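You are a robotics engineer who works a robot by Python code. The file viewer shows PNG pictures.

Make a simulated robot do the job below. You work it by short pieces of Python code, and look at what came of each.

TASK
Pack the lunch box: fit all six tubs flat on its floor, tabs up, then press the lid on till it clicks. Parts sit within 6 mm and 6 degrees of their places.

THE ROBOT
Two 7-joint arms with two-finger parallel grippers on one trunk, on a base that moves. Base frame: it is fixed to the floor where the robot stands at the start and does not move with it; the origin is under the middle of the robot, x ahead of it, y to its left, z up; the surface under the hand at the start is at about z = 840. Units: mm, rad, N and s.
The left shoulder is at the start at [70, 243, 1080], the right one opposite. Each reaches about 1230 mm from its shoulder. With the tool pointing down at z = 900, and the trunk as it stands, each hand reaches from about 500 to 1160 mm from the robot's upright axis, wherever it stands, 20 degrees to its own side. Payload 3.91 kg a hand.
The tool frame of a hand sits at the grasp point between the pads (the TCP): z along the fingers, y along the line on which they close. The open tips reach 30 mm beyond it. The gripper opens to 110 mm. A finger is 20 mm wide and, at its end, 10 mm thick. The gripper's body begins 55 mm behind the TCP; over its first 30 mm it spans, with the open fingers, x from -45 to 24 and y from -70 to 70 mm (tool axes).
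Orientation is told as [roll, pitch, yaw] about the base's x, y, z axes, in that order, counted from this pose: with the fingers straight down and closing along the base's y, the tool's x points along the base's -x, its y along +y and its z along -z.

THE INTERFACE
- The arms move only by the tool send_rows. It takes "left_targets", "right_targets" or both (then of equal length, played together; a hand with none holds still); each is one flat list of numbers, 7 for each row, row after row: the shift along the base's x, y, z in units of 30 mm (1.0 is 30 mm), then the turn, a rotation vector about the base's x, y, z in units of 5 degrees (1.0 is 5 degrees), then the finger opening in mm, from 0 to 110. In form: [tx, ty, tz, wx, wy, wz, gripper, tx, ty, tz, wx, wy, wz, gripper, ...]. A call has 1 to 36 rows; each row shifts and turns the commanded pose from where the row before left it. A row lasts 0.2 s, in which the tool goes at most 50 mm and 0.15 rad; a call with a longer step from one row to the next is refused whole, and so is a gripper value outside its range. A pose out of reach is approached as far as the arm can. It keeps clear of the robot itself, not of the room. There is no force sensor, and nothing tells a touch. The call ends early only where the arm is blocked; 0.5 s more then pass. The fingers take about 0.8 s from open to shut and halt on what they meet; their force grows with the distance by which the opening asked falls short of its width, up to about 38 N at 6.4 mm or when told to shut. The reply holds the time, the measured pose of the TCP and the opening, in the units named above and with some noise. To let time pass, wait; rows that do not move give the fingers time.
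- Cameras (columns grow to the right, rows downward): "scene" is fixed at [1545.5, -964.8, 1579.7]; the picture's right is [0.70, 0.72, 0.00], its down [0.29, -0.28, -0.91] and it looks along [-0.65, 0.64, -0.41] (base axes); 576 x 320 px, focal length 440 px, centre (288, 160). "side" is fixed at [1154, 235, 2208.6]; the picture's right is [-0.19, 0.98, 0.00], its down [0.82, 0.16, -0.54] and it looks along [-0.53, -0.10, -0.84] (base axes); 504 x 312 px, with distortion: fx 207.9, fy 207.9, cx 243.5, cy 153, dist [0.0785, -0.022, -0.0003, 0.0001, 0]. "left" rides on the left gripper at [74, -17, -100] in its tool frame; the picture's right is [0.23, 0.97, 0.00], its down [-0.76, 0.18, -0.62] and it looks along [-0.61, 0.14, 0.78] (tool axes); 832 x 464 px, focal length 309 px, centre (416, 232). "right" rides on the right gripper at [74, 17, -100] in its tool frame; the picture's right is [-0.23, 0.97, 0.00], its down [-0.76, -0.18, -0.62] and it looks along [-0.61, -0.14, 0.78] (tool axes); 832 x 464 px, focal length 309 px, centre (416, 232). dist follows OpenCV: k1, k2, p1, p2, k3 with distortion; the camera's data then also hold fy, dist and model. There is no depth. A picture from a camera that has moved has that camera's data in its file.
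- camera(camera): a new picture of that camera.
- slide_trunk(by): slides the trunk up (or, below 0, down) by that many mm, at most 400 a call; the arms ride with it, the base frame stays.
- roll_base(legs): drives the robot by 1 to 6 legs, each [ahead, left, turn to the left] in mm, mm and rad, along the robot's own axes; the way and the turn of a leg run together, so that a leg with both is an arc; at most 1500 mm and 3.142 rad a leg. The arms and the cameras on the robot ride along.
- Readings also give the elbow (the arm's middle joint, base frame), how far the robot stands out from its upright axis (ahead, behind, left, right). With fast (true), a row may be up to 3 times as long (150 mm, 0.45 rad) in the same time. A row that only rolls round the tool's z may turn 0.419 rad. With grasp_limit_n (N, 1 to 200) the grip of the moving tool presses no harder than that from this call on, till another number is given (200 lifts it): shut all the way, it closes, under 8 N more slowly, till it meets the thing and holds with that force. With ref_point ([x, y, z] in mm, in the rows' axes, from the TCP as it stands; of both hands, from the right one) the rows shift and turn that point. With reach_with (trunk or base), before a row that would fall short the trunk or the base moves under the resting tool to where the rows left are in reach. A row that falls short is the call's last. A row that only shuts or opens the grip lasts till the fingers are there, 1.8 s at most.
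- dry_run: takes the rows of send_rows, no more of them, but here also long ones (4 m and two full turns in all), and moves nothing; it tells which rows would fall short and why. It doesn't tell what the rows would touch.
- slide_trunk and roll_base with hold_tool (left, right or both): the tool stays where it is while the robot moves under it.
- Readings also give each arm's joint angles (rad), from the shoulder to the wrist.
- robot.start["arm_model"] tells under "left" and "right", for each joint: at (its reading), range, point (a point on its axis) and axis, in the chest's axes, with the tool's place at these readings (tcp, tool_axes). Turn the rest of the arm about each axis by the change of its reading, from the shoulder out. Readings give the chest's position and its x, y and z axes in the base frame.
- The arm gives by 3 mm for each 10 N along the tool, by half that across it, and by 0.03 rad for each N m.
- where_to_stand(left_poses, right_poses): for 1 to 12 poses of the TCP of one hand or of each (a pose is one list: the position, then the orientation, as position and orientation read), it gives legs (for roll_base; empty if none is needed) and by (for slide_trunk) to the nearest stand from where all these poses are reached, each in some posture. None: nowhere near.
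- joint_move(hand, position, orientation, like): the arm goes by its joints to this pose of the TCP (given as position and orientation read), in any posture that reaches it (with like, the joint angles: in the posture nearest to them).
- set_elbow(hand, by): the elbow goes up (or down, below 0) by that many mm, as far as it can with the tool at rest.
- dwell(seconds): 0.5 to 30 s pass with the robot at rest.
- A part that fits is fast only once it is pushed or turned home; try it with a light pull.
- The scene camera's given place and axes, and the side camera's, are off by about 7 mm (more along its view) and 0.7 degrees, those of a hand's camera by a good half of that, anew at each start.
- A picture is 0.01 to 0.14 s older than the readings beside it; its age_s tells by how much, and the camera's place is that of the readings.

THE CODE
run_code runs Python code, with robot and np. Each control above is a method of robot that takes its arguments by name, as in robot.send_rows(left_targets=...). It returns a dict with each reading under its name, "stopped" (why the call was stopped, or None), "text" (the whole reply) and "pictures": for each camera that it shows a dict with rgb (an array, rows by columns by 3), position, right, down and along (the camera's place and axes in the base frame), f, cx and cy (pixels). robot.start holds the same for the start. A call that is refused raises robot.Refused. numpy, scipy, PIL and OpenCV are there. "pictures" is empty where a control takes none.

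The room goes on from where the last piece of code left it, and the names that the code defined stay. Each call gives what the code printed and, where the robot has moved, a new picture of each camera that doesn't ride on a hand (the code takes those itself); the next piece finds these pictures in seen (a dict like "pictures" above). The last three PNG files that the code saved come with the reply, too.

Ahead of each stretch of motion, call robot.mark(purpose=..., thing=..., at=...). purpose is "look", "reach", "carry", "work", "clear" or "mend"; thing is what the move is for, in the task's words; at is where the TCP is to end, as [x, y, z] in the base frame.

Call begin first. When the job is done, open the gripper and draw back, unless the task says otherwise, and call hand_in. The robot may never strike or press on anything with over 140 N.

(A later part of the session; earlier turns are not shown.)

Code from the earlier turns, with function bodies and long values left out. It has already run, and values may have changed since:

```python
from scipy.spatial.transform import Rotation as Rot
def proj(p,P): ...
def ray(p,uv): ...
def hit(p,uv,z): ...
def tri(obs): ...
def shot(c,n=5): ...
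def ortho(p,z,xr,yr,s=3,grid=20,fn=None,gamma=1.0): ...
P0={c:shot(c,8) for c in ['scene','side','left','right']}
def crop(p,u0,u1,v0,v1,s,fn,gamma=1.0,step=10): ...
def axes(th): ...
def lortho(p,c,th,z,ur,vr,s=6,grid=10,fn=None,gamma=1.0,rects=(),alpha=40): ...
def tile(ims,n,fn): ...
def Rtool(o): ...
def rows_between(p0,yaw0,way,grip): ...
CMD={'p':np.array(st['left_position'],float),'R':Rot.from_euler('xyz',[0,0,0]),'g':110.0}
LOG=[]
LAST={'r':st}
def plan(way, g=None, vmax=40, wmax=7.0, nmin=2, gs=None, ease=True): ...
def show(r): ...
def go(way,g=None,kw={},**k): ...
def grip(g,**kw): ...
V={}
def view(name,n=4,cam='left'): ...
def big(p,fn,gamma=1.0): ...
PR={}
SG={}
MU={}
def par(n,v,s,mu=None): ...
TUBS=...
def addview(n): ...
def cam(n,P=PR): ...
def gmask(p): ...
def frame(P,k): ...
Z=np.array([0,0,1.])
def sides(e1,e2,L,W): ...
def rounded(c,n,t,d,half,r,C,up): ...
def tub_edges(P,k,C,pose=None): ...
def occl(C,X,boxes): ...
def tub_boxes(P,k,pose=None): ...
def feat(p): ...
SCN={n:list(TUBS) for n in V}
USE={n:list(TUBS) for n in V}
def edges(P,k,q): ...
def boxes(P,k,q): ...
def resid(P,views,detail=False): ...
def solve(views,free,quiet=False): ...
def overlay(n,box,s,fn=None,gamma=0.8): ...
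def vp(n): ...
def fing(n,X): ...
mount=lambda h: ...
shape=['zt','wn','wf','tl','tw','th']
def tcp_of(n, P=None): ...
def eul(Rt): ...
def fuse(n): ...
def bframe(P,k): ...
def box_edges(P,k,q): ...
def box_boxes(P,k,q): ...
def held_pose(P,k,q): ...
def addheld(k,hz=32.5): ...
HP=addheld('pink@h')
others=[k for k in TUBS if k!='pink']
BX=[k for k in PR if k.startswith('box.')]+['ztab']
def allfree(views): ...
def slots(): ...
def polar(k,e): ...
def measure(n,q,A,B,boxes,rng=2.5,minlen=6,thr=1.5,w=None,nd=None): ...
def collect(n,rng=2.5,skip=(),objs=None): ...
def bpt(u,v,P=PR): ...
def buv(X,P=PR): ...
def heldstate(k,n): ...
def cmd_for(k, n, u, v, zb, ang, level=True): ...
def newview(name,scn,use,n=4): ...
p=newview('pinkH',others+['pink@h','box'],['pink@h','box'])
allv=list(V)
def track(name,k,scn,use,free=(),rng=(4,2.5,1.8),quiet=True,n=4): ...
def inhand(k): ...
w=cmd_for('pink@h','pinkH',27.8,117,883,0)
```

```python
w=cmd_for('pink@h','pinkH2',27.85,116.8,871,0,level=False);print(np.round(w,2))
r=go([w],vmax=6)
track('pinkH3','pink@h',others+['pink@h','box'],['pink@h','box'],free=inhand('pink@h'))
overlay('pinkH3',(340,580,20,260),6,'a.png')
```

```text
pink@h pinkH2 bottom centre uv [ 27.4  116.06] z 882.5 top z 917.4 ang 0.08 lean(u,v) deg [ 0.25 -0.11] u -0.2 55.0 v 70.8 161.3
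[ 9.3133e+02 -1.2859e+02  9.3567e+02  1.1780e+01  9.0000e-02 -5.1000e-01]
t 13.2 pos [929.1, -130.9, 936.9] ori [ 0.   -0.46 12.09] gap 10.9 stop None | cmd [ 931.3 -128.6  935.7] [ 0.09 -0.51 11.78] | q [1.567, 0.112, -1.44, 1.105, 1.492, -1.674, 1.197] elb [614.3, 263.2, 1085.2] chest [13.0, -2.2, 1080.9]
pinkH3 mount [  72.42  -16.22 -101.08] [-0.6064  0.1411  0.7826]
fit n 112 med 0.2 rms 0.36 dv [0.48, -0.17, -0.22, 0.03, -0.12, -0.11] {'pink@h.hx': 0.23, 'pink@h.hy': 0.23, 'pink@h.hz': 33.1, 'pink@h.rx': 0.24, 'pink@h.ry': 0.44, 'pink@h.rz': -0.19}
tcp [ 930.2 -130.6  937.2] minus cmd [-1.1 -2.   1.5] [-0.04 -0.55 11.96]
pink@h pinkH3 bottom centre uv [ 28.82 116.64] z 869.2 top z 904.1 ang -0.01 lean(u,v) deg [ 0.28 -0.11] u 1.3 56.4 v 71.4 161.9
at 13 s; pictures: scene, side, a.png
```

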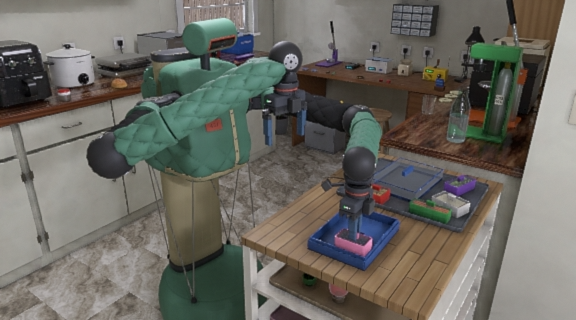

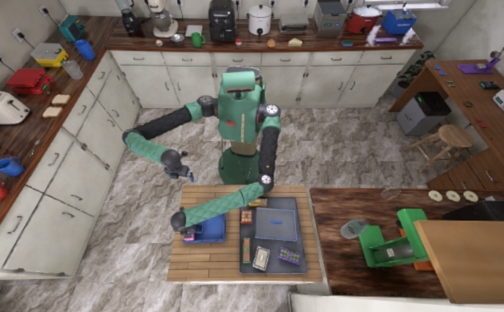

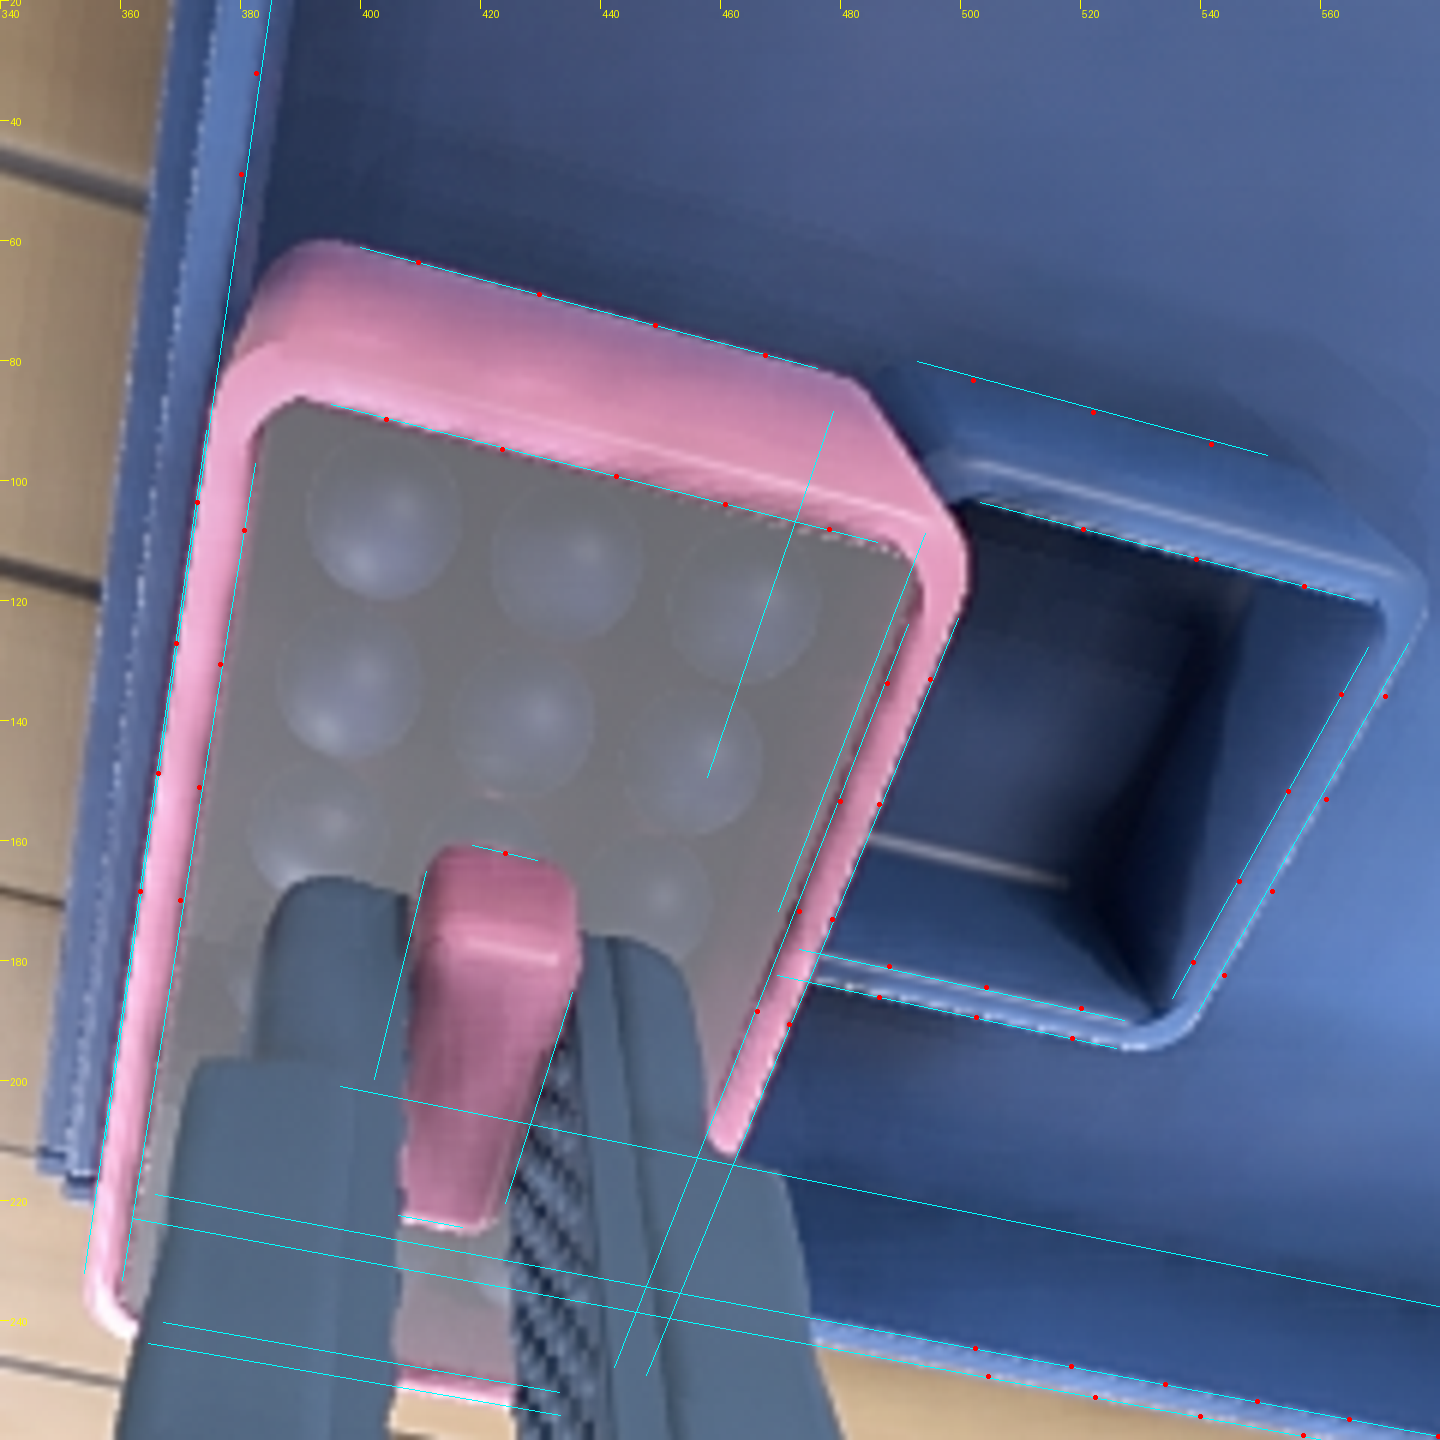

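```python
w=cmd_for('pink@h','pinkH3',28.0,118.6,845.5,0,level=False);print(np.round(w,2))
r=go([w],vmax=10)
track('pinkH4','pink@h',others+['pink@h','box'],['pink@h','box'],free=inhand('pink@h'))
overlay('pinkH4',(320,620,20,280),5,'a.png')
```

```text
pink@h pinkH3 bottom centre uv [ 28.82 116.64] z 869.2 top z 904.1 ang -0.01 lean(u,v) deg [ 0.28 -0.11] u 1.3 56.4 v 71.4 161.9
[ 9.3342e+02 -1.2898e+02  9.1201e+02  1.1790e+01  9.0000e-02 -5.1000e-01]
t 14.5 pos [931.9, -130.9, 920.6] ori [ 0.   -0.34 12.09] gap 10.9 stop None | cmd [ 933.4 -129.   912. ] [ 0.09 -0.51 11.79] | q [1.559, 0.108, -1.461, 1.091, 1.496, -1.651, 1.19] elb [612.4, 262.3, 1078.6] chest [11.0, -2.4, 1079.1]
pinkH4 mount [  73.39  -16.47 -100.34] [-0.6084  0.1426  0.7807]
fit n 112 med 0.23 rms 0.43 dv [0.25, 0.13, -0.64, -0.01, -0.11, -0.13] {'pink@h.hx': 0.34, 'pink@h.hy': 0.11, 'pink@h.hz': 32.94, 'pink@h.rx': 0.34, 'pink@h.ry': 0.62, 'pink@h.rz': -0.2}
tcp [ 932.5 -130.4  920.2] minus cmd [-1.  -1.5  8.2] [-0.05 -0.49 11.97]
pink@h pinkH4 bottom centre uv [ 28.36 118.57] z 852.3 top z 887.2 ang 0.01 lean(u,v) deg [0.39 0.13] u 0.8 55.9 v 73.3 163.8
at 14 s; pictures: scene, side, a.png
```

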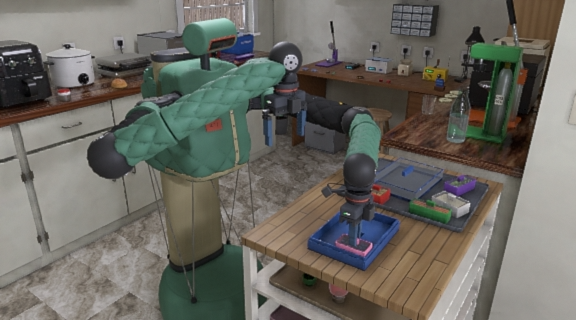

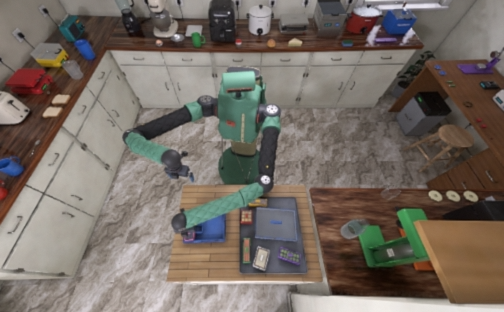

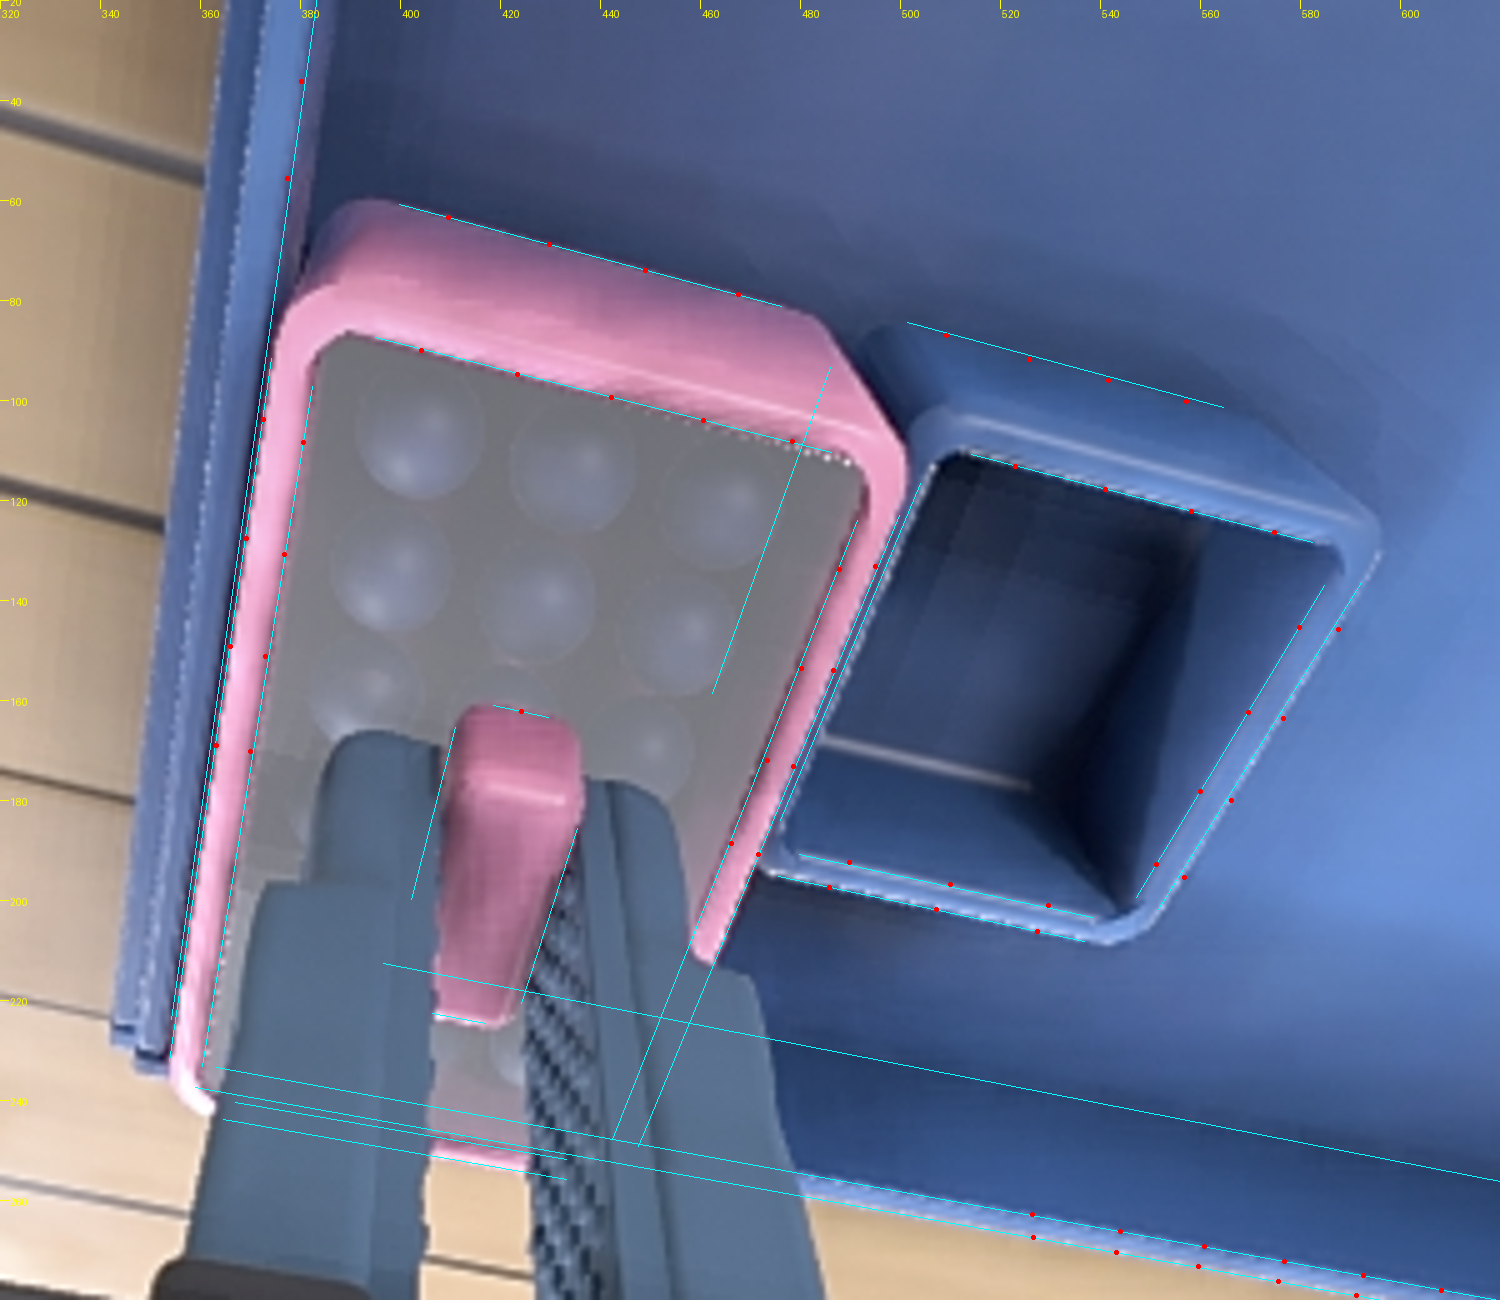

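```python
def release(dz,g=32):
    rows=[0,0,dz/30,0,0,0,0., 0,0,0,0,0,0,float(g)]
    r=robot.send_rows(left_targets=rows); CMD['p']=CMD['p']+[0,0,dz]; CMD['g']=g; LAST['r']=r; LOG.append(r); show(r)
def placed(k,n):
    c,e1,e2,up=held_pose(PR,k+'@h',V[n]); kb=k+'@b'
    par(kb+'.x',c[0],3);par(kb+'.y',c[1],3);par(kb+'.z',c[2],2);par(kb+'.a',np.degrees(np.arctan2(e1[1],e1[0])),2)
    return [kb+'.'+a for a in 'xyza']
def where(k):
    kb=k+'@b';c,e1,e2=frame(PR,kb)
    cs=np.array([buv(c+i*e1*PR[k+'.L']/2+j*e2*PR[k+'.W']/2) for i in(-1,1) for j in(-1,1)])
    print(kb,'uv',buv(c).round(1),'top',round(PR[kb+'.z'],1),'ang',round(PR[kb+'.a']-PR['box.a'],2),'u',cs[:,0].min().round(1),cs[:,0].max().round(1),'v',cs[:,1].min().round(1),cs[:,1].max().round(1))
robot.mark(purpose='clear',thing='pink tub',at=[932,-130,975])
fr=placed('pink','pinkH4')
release(6.0)
INB=['pink@b']; TRAY=[k for k in TUBS if k!='pink']
track('pinkR',None,TRAY+INB+['box'],INB+['box'],free=fr); where('pink')
overlay('pinkR',(320,620,20,280),4,'a.png')
robot.mark(purpose='reach',thing='yellow tub',at=[671,243,914])
x,y,z=CMD['p']
r=go([[x-2,y+3,960,9],[x-40,y+60,980,-5],[690,215,975,-76],[670.5,243.8,945,-83.2],[670.2,244.2,912.3,-83.2]],g=32)
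track('yel1',None,TRAY,['yellow','red'],free=['yellow.'+a for a in 'xyaLW'])
overlay('yel1',(320,560,0,300),4,'b.png')
```

```text
t 15.1 pos [932.0, -130.6, 920.4] ori [ 0.   -0.34 12.09] gap 31.8 stop None | cmd [ 933.4 -129.   918. ] [ 0.09 -0.51 11.79] | q [1.559, 0.11, -1.461, 1.094, 1.496, -1.651, 1.192] elb [611.1, 266.7, 1079.4] chest [11.3, -1.3, 1078.8]
pinkR mount [  73.39  -16.47 -100.44] [-0.6079  0.1424  0.7811]
fit n 109 med 0.24 rms 0.43 dv [0.26, 0.1, -0.67, 0.01, -0.08, -0.14] {'pink@b.x': 932.47, 'pink@b.y': -130.24, 'pink@b.z': 887.05, 'pink@b.a': 12.38}
tcp [ 932.5 -130.2  920. ] minus cmd [-0.9 -1.2  2. ] [-0.03 -0.45 11.96]
pink@b uv [ 28.7 118.8] top 887.0 ang 0.22 u 1.0 56.4 v 73.4 164.1
t 19.1 pos [668.1, 243.9, 913.9] ori [ 0.000e+00  6.000e-02 -8.319e+01] gap 32.1 stop None | cmd [670.2 244.2 912.3] [  0.    0.  -83.2] | q [1.452, 0.976, -1.37, 2.087, 1.553, -1.688, -0.349] elb [403.6, 670.5, 1050.6] chest [9.9, 1.1, 1082.6]
yel1 mount [  74.33  -15.21 -101.63] [-0.6072  0.1407  0.782 ]
fit n 37 med 0.26 rms 0.36 dv [0.42, -0.04, -0.38, -0.03, -0.01, 0.0] {'yellow.x': 671.3, 'yellow.y': 242.32, 'yellow.a': 96.7, 'yellow.L': 118.46, 'yellow.W': 40.42}
tcp [669.3 244.1 914.3] minus cmd [-0.9 -0.1  2. ] [-4.000e-02  4.000e-02 -8.322e+01]
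at 19 s; pictures: scene, side, a.png, b.png
```

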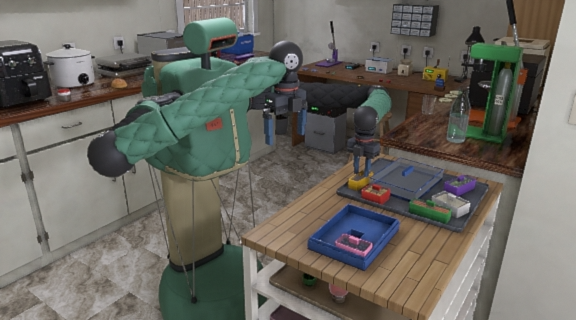

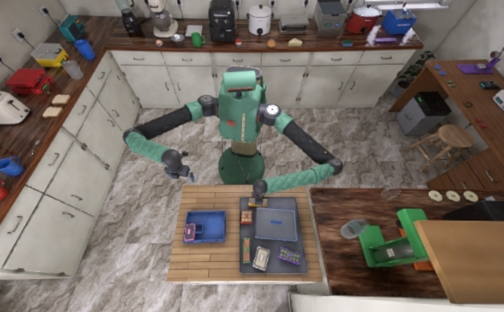

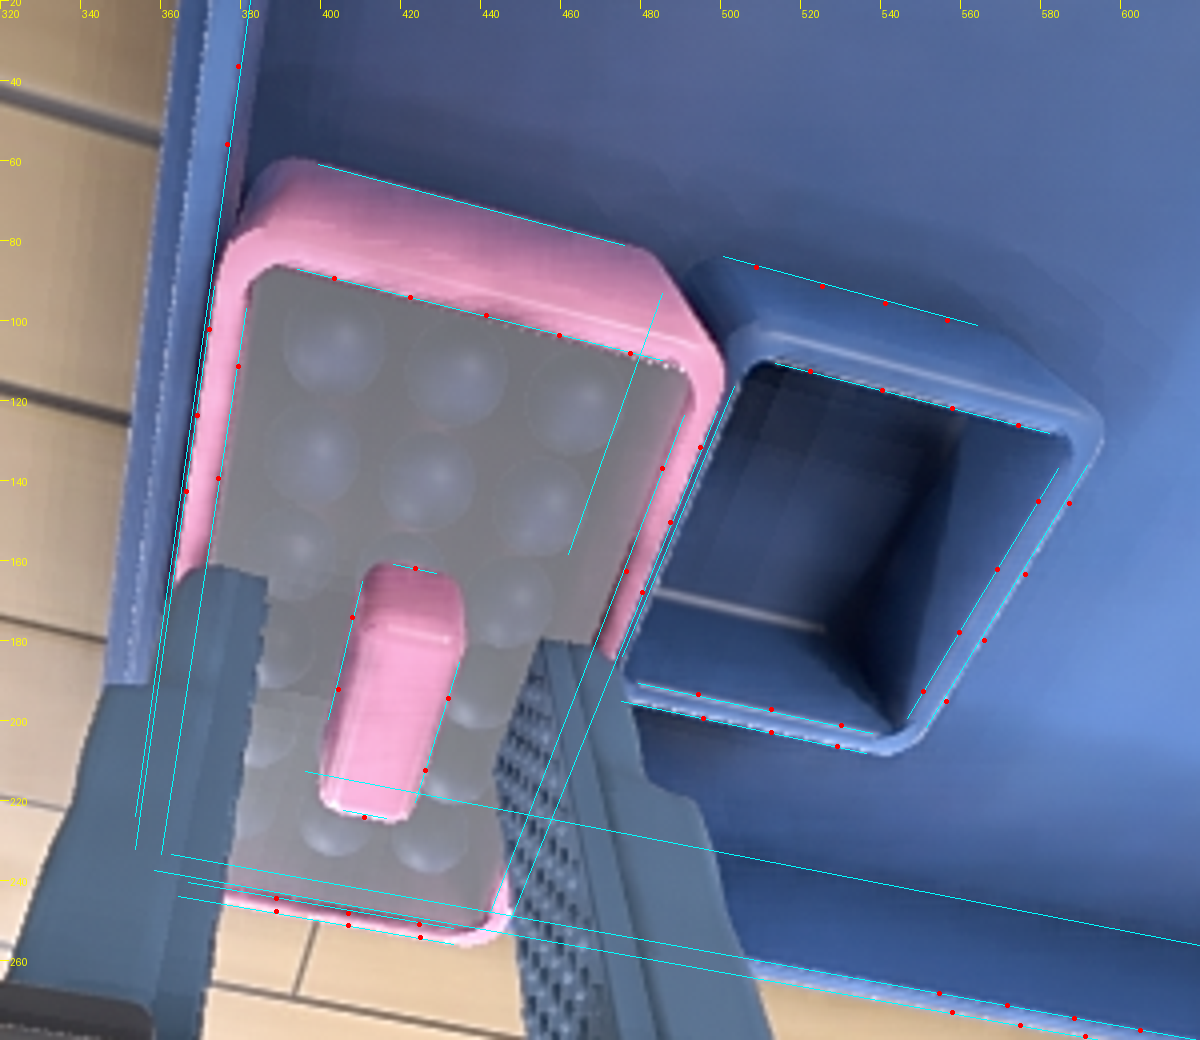

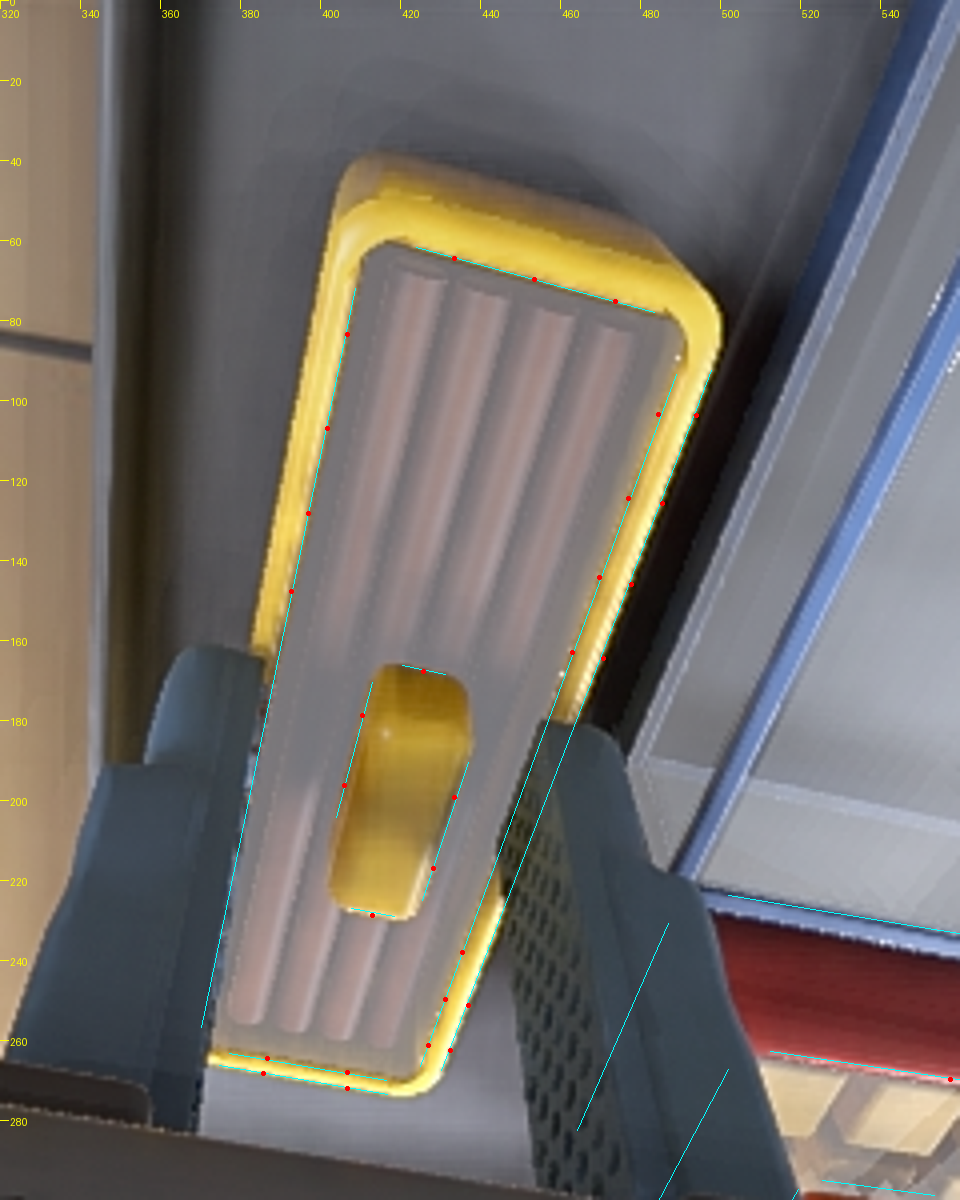

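```python
def pick(k,name):
    global TRAY
    grip(0)
    TRAY=[j for j in TRAY if j!=k]; kh=k+'@h'
    fr=addheld(kh,hz=33)
    # first guess from where it lay
    p=newview(name,TRAY+[kh],[kh]); t,Rt=tcp_of(name); c,_,_=frame(PR,k); h=Rt.T@(c+Z*PR['zt']-t)
    PR[kh+'.hx']=MU[kh+'.hx']=h[0]; PR[kh+'.hz']=MU[kh+'.hz']=h[2]; SG[kh+'.hz']=0.8; SG[kh+'.hx']=1.5
    PR[kh+'.hy']=MU[kh+'.hy']=0.25; SG[kh+'.ry']=0.5
    for g in (4,2.5,1.8):
        collect(name,g); solve([name],fr,quiet=True)
    print({j:round(float(PR[j]),2) for j in fr})
    return fr
fr=pick('yellow','yel2')
w=cmd_for('yellow@h','yel2',119.5,143.3,893,-90,level=False); w[1]-=1.3;w[2]-=0.5;w[0]-=0.3;print(np.round(w,2))
robot.mark(purpose='carry',thing='yellow tub',at=[w[0],w[1],921])
x,y,z=CMD['p']
r=go([[x+1,y-1,965,-83],[x+45,y-55,990,-82],[w[0]-25,w[1]+30,985,w[3]],w])
track('yelH','yellow@h',TRAY+INB+['yellow@h','box'],INB+['yellow@h','box'],free=inhand('yellow@h'))
overlay('yelH',(100,560,0,300),3,'a.png')
```

```text
t 19.7 pos [668.8, 243.7, 913.3] ori [-6.000e-02  6.000e-02 -8.319e+01] gap 10.7 stop None | cmd [670.2 244.2 912.3] [  0.    0.  -83.2] | q [1.452, 0.974, -1.37, 2.086, 1.555, -1.688, -0.349] elb [403.6, 670.5, 1050.6] chest [10.0, 1.0, 1082.6]
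yel2 mount [  74.35  -15.51 -102.31] [-0.6076  0.141   0.7817]
{'yellow@h.hx': -1.69, 'yellow@h.hy': 0.12, 'yellow@h.hz': 32.15, 'yellow@h.rx': -0.22, 'yellow@h.ry': 0.3, 'yellow@h.rz': -0.09}
yellow@h yel2 bottom centre uv [448.43 -59.6 ] z 847.4 top z 882.3 ang -95.29 lean(u,v) deg [-0.34 -0.16] u 387.6 509.3 v -85.2 -34.0
[937.38 -35.97 957.41 -77.91   0.     0.  ]
t 23.0 pos [937.1, -37.6, 959.4] ori [ 1.100e-01  6.000e-02 -7.815e+01] gap 0.2 stop None | cmd [937.4 -36.  957.4] [  0.     0.   -77.91] | q [1.578, 0.25, -1.421, 1.194, 1.51, -1.709, -0.424] elb [605.1, 344.2, 1090.7] chest [12.0, -3.9, 1080.7]
yelH mount [  72.99  -17.   -101.06] [-0.6062  0.1428  0.7823]
fit n 93 med 0.24 rms 0.32 dv [1.71, 2.07, 0.27, 0.03, 0.05, 0.05] {'yellow@h.hx': -1.86, 'yellow@h.hy': 1.07, 'yellow@h.hz': 30.97, 'yellow@h.rx': -0.34, 'yellow@h.ry': 0.6, 'yellow@h.rz': 0.54}
tcp [938.9 -36.  960.2] minus cmd [1.5 0.  2.7] [ 6.000e-02  1.300e-01 -7.808e+01]
yellow@h yelH bottom centre uv [118.17 146.25] z 894.3 top z 929.2 ang -90.78 lean(u,v) deg [-0.73 -0.4 ] u 58.7 177.7 v 125.2 167.3
at 23 s; pictures: scene, side, a.png
```

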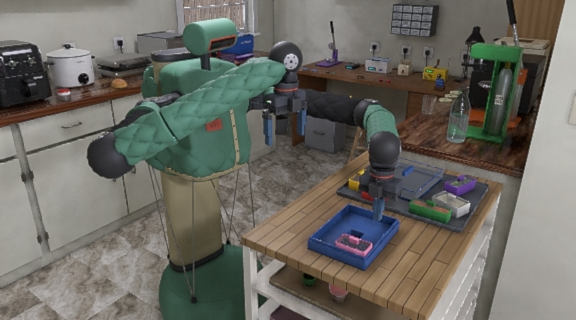

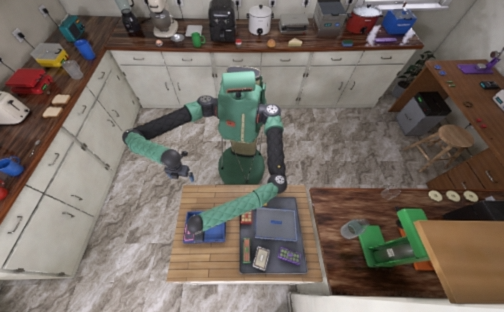

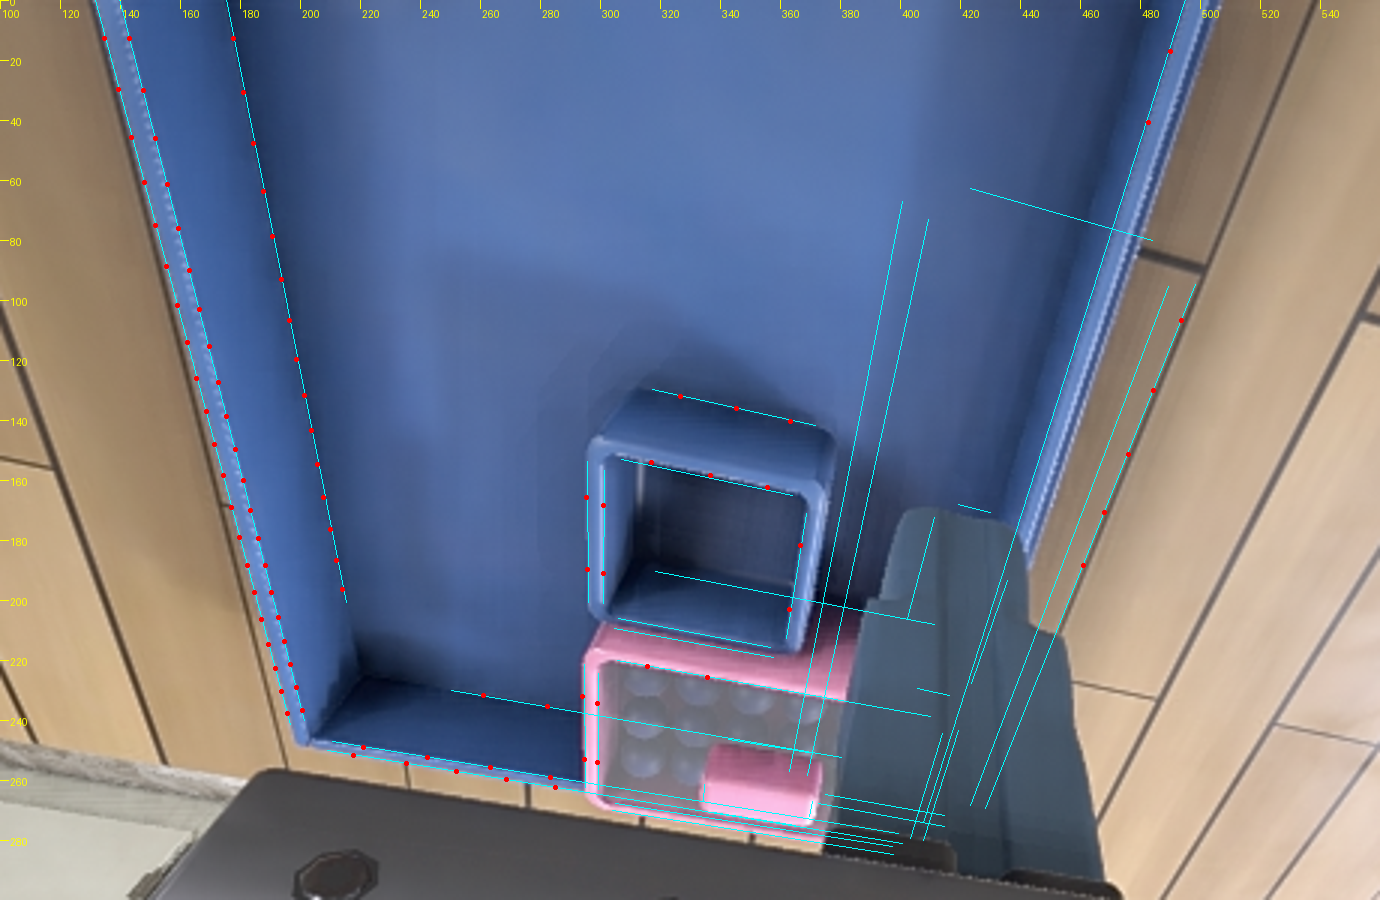

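```python
S1=shot('scene',6);Sd1=shot('side',6)
tile([crop(P0['scene'],335,420,150,215,9,None,0.8),crop(S1,335,420,150,215,9,None,0.8)],2,'a.png')
tile([ortho(P0['side'],880,(600,860),(100,420),2.5,20),ortho(Sd1,880,(600,860),(100,420),2.5,20)],2,'b.png')
tile([crop(V['yel1'],340,520,20,290,4,None,0.7),crop(V['yel2'],340,520,20,290,4,None,0.7)],2,'c.png')
print(LOG[-1]['text'])
```

```text
time_s: 23.0
left_position: [937.1, -37.6, 959.4]
left_orientation: [0.002, 0.001, -1.364]
left_finger_gap: 0.2
left_joint angles: [1.578, 0.25, -1.421, 1.194, 1.51, -1.709, -0.424]
left_elbow: [605.1, 344.2, 1090.7]
right_position: [715.9, -189.2, 1178.7]
right_orientation: [-0.002, 0.001, -0.001]
right_finger_gap: 110.0
right_joint angles: [1.709, 0.737, -1.171, 1.819, -1.342, 2.016, -1.99]
right_elbow: [489.9, -579.6, 1154.1]
left joints allow a turn about the tool's z of: [2.443, -3.491]
trunk travel left (down, up): [-525.0, 415.0]
robot x, y, heading: [1.6, 2.3, -0.001]
stands out: [997.0, 270.0, 429.0, 677.0]
chest position: [12.0, -3.9, 1080.7]
chest axes: [[0.9999, 0.0001, -0.0115], [-0.0001, 1.0, 0.002], [0.0115, -0.002, 0.9999]]
at 23 s; pictures: a.png, b.png, c.png
```

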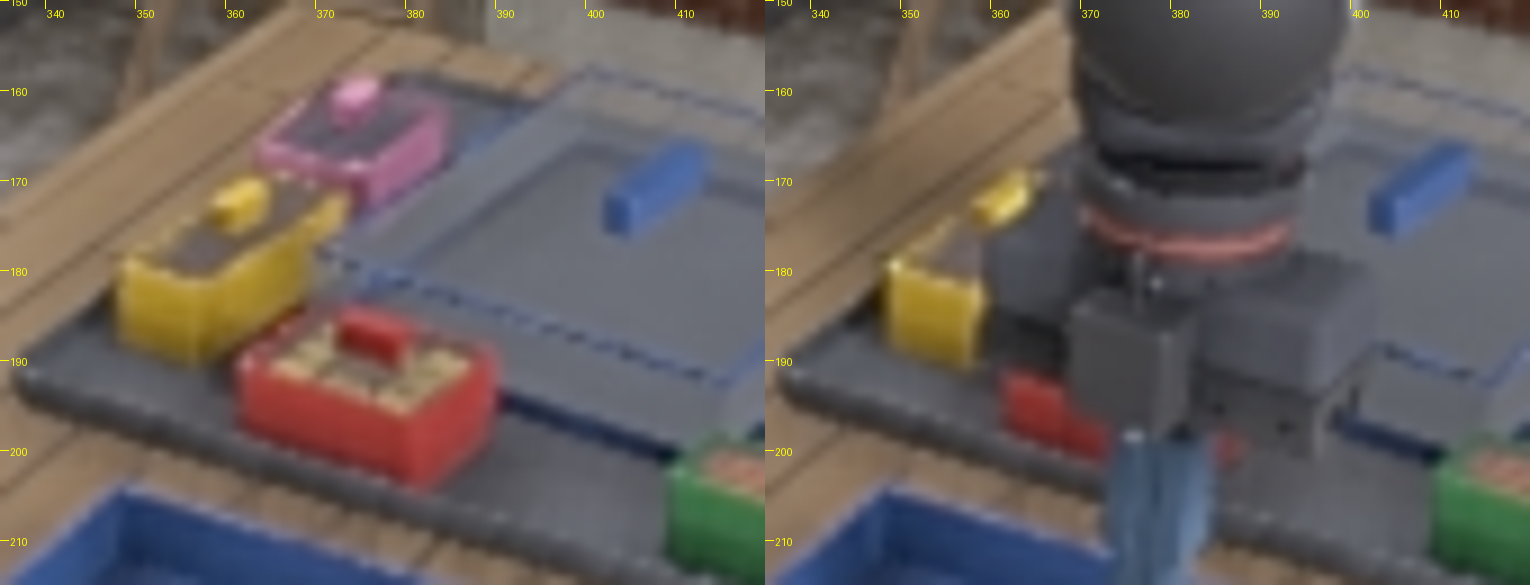

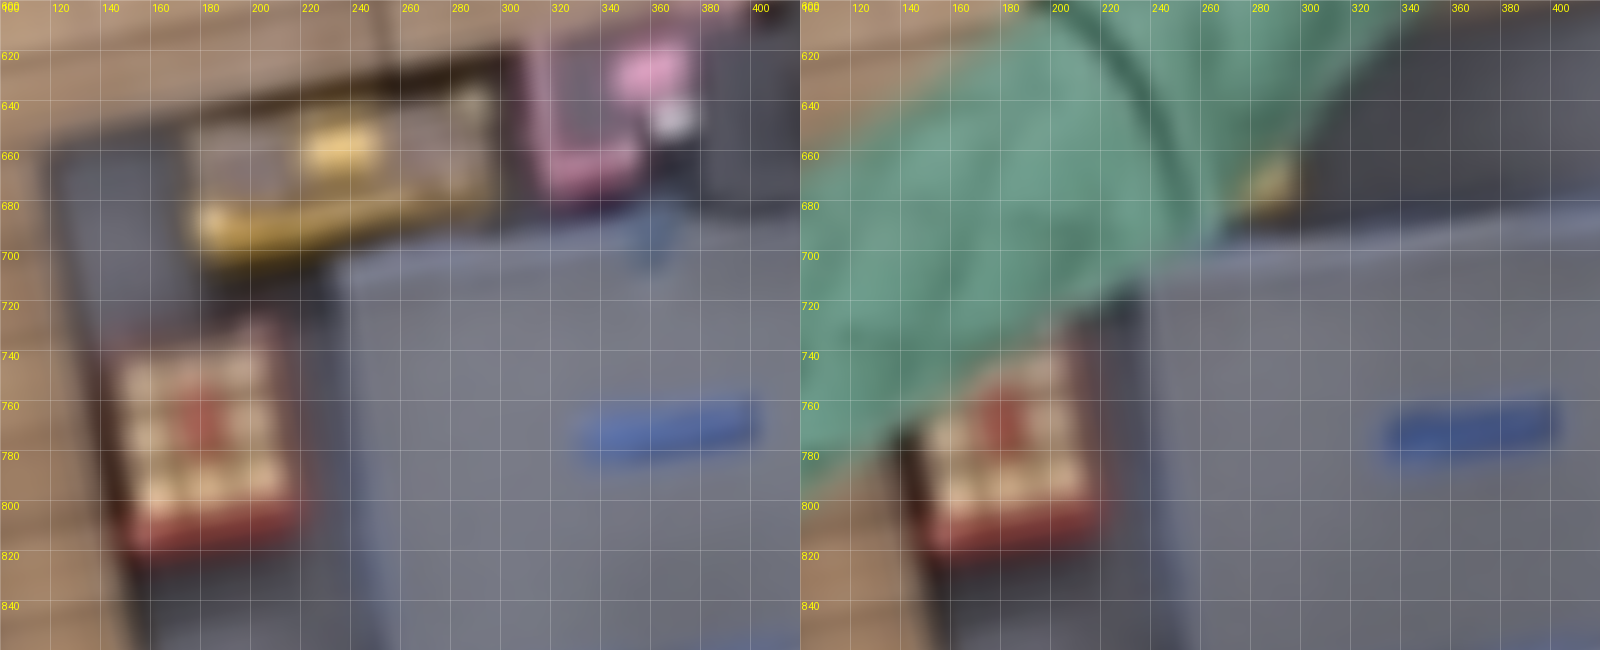

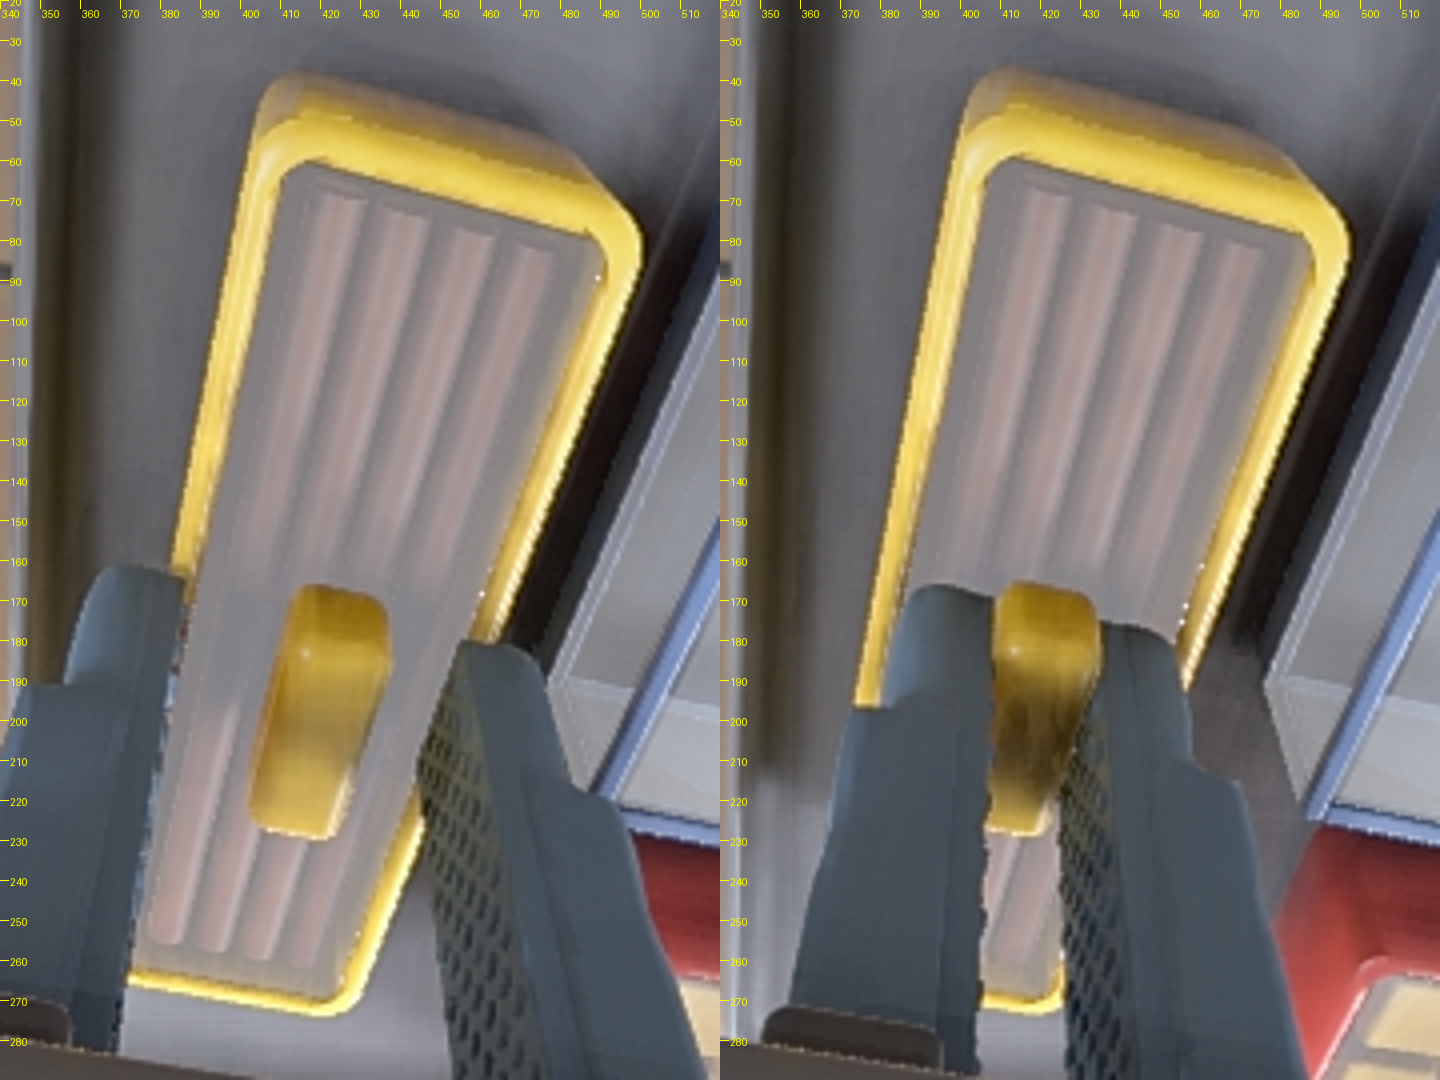

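```python
TRAY=TRAY+['yellow']
SCN['yelH']=TRAY+INB+['box'];USE['yelH']=INB+['box']
SCN['yel2']=list(TRAY);USE['yel2']=['red']
GV=['s0','r0','pink1','pink2','pink3','box1','pinkH','pinkH2','pinkH4','pinkR','yel1','yelH']
def fullfree(views,extra=()): return mount('L')+mount('R')+shape+['H','fw','fz']+[k+'.'+a for k in TUBS for a in 'xyaLW']+BX+HP+[k+'.'+a for k in INB for a in 'xyza']+list(extra)+sum([vp(n) for n in views],[])
for n in GV:
    for a in 'xyz': SG[n+'.p'+a]=0.6; SG[n+'.r'+a]=0.08
import time;t0=time.time()
for rng in (2.5,1.8):
    for n in GV: collect(n,rng)
    solve(GV,fullfree(GV),quiet=rng>1.9)
print(time.time()-t0);slots();where('pink')
for n in GV: print(n,[float(round(PR[k],2)) for k in vp(n)])
overlay('yelH',(270,520,0,290),5,'a.png'); crop(V['yelH'],420,520,0,100,10,'b.png',0.8)
```

```text
n 1202 med|r| 0.18 rms 0.35
Lpx=2.60(0.31) Lpy=-1.50(0.22) Lpz=-0.87(0.52) Lrx=0.10(0.04) Lry=-0.24(0.04) Lrz=-0.36(0.06) Rpx=2.63(0.99) Rpy=-0.57(0.93) Rpz=-2.39(0.97) Rrx=0.05(0.10) Rry=0.02(0.11) Rrz=0.32(0.10) zt=881.10(0.55) wn=3.17(0.08) wf=3.61(0.03) tl=26.11(0.16) tw=11.26(0.12) th=15.93(0.18) H=34.85(0.18) fw=9.66(0.21) fz=30.08(0.29) pink.x=638.97(0.34) pink.y=365.69(0.37) pink.a=103.68(0.11) pink.L=90.61(0.18) pink.W=55.05(0.10) yellow.x=670.64(0.32) yellow.y=242.76(0.37) yellow.a=96.61(0.12) yellow.L=119.03(0.33) yellow.W=40.49(0.15) red.x=776.38(0.31) red.y=187.80(0.30) red.a=8.94(0.14) red.L=76.18(0.16) red.W=70.34(0.16) green.x=963.31(0.66) green.y=222.78(0.34) green.a=9.23(0.21) green.L=126.86(1.14) green.W=42.62(0.23) white.x=987.95(0.45) white.y=312.13(0.37) white.a=-7.83(0.22) white.L=102.80(0.37) white.W=70.77(0.22) purple.x=943.47(0.49) purple.y=468.08(0.50) purple.a=82.95(0.20) purple.L=117.89(0.57) purple.W=54.64(0.23) box.x=877.55(0.33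) box.y=-52.98(0.28) box.a=12.09(0.06) box.L=164.25(0.22) box.W=232.18(0.31) box.z=877.15(0.55) box.lw=3.98(0.04) box.zf=849.90(0.55) box.ow=8.37(0.11) box.pv=14.92(0.09) box.pu=-36.66(0.14) box.pL=49.75(0.14) box.pW=49.07(0.33) box.pz=879.61(0.55) box.pw=3.64(0.06) ztab=838.88(0.60) pink@h.hx=0.75(0.29) pink@h.hy=0.33(0.20) pink@h.hz=33.08(0.56) pink@h.rx=0.46(0.34) pink@h.ry=0.39(0.13) pink@h.rz=-0.03(0.11) pink@b.x=931.43(0.37) pink@b.y=-130.62(0.33) pink@b.z=887.54(0.56) pink@b.a=12.33(0.20)
85.61702299118042
inner 232.2 164.2 post u 54.9 104.0 post v 72.2 121.9
pink@b uv [ 28.9 118.5] top 887.5 ang 0.24 u 1.2 56.6 v 73.1 164.0
s0 [-0.13, -0.61, -0.42, -0.02, 0.07, -0.01]
r0 [-0.15, -0.03, 0.14, -0.0, 0.0, -0.02]
pink1 [-0.08, 0.2, 0.58, -0.02, 0.04, 0.09]
pink2 [-0.03, 0.16, -0.62, -0.03, -0.03, 0.04]
pink3 [0.79, -0.6, -0.45, -0.06, -0.05, 0.01]
box1 [-0.72, -0.06, -0.03, 0.0, -0.02, 0.01]
pinkH [0.02, -0.05, 1.07, 0.02, 0.03, -0.05]
pinkH2 [0.31, -0.16, 0.84, -0.05, -0.0, 0.05]
pinkH4 [-0.05, -0.23, -0.58, 0.03, 0.02, -0.07]
pinkR [-0.31, -0.17, -0.3, -0.02, -0.0, -0.12]
yel1 [-0.22, 0.44, -0.04, -0.01, -0.0, -0.05]
yelH [0.61, 1.14, -0.34, 0.01, 0.01, 0.11]
at 23 s; pictures: a.png, b.png
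```

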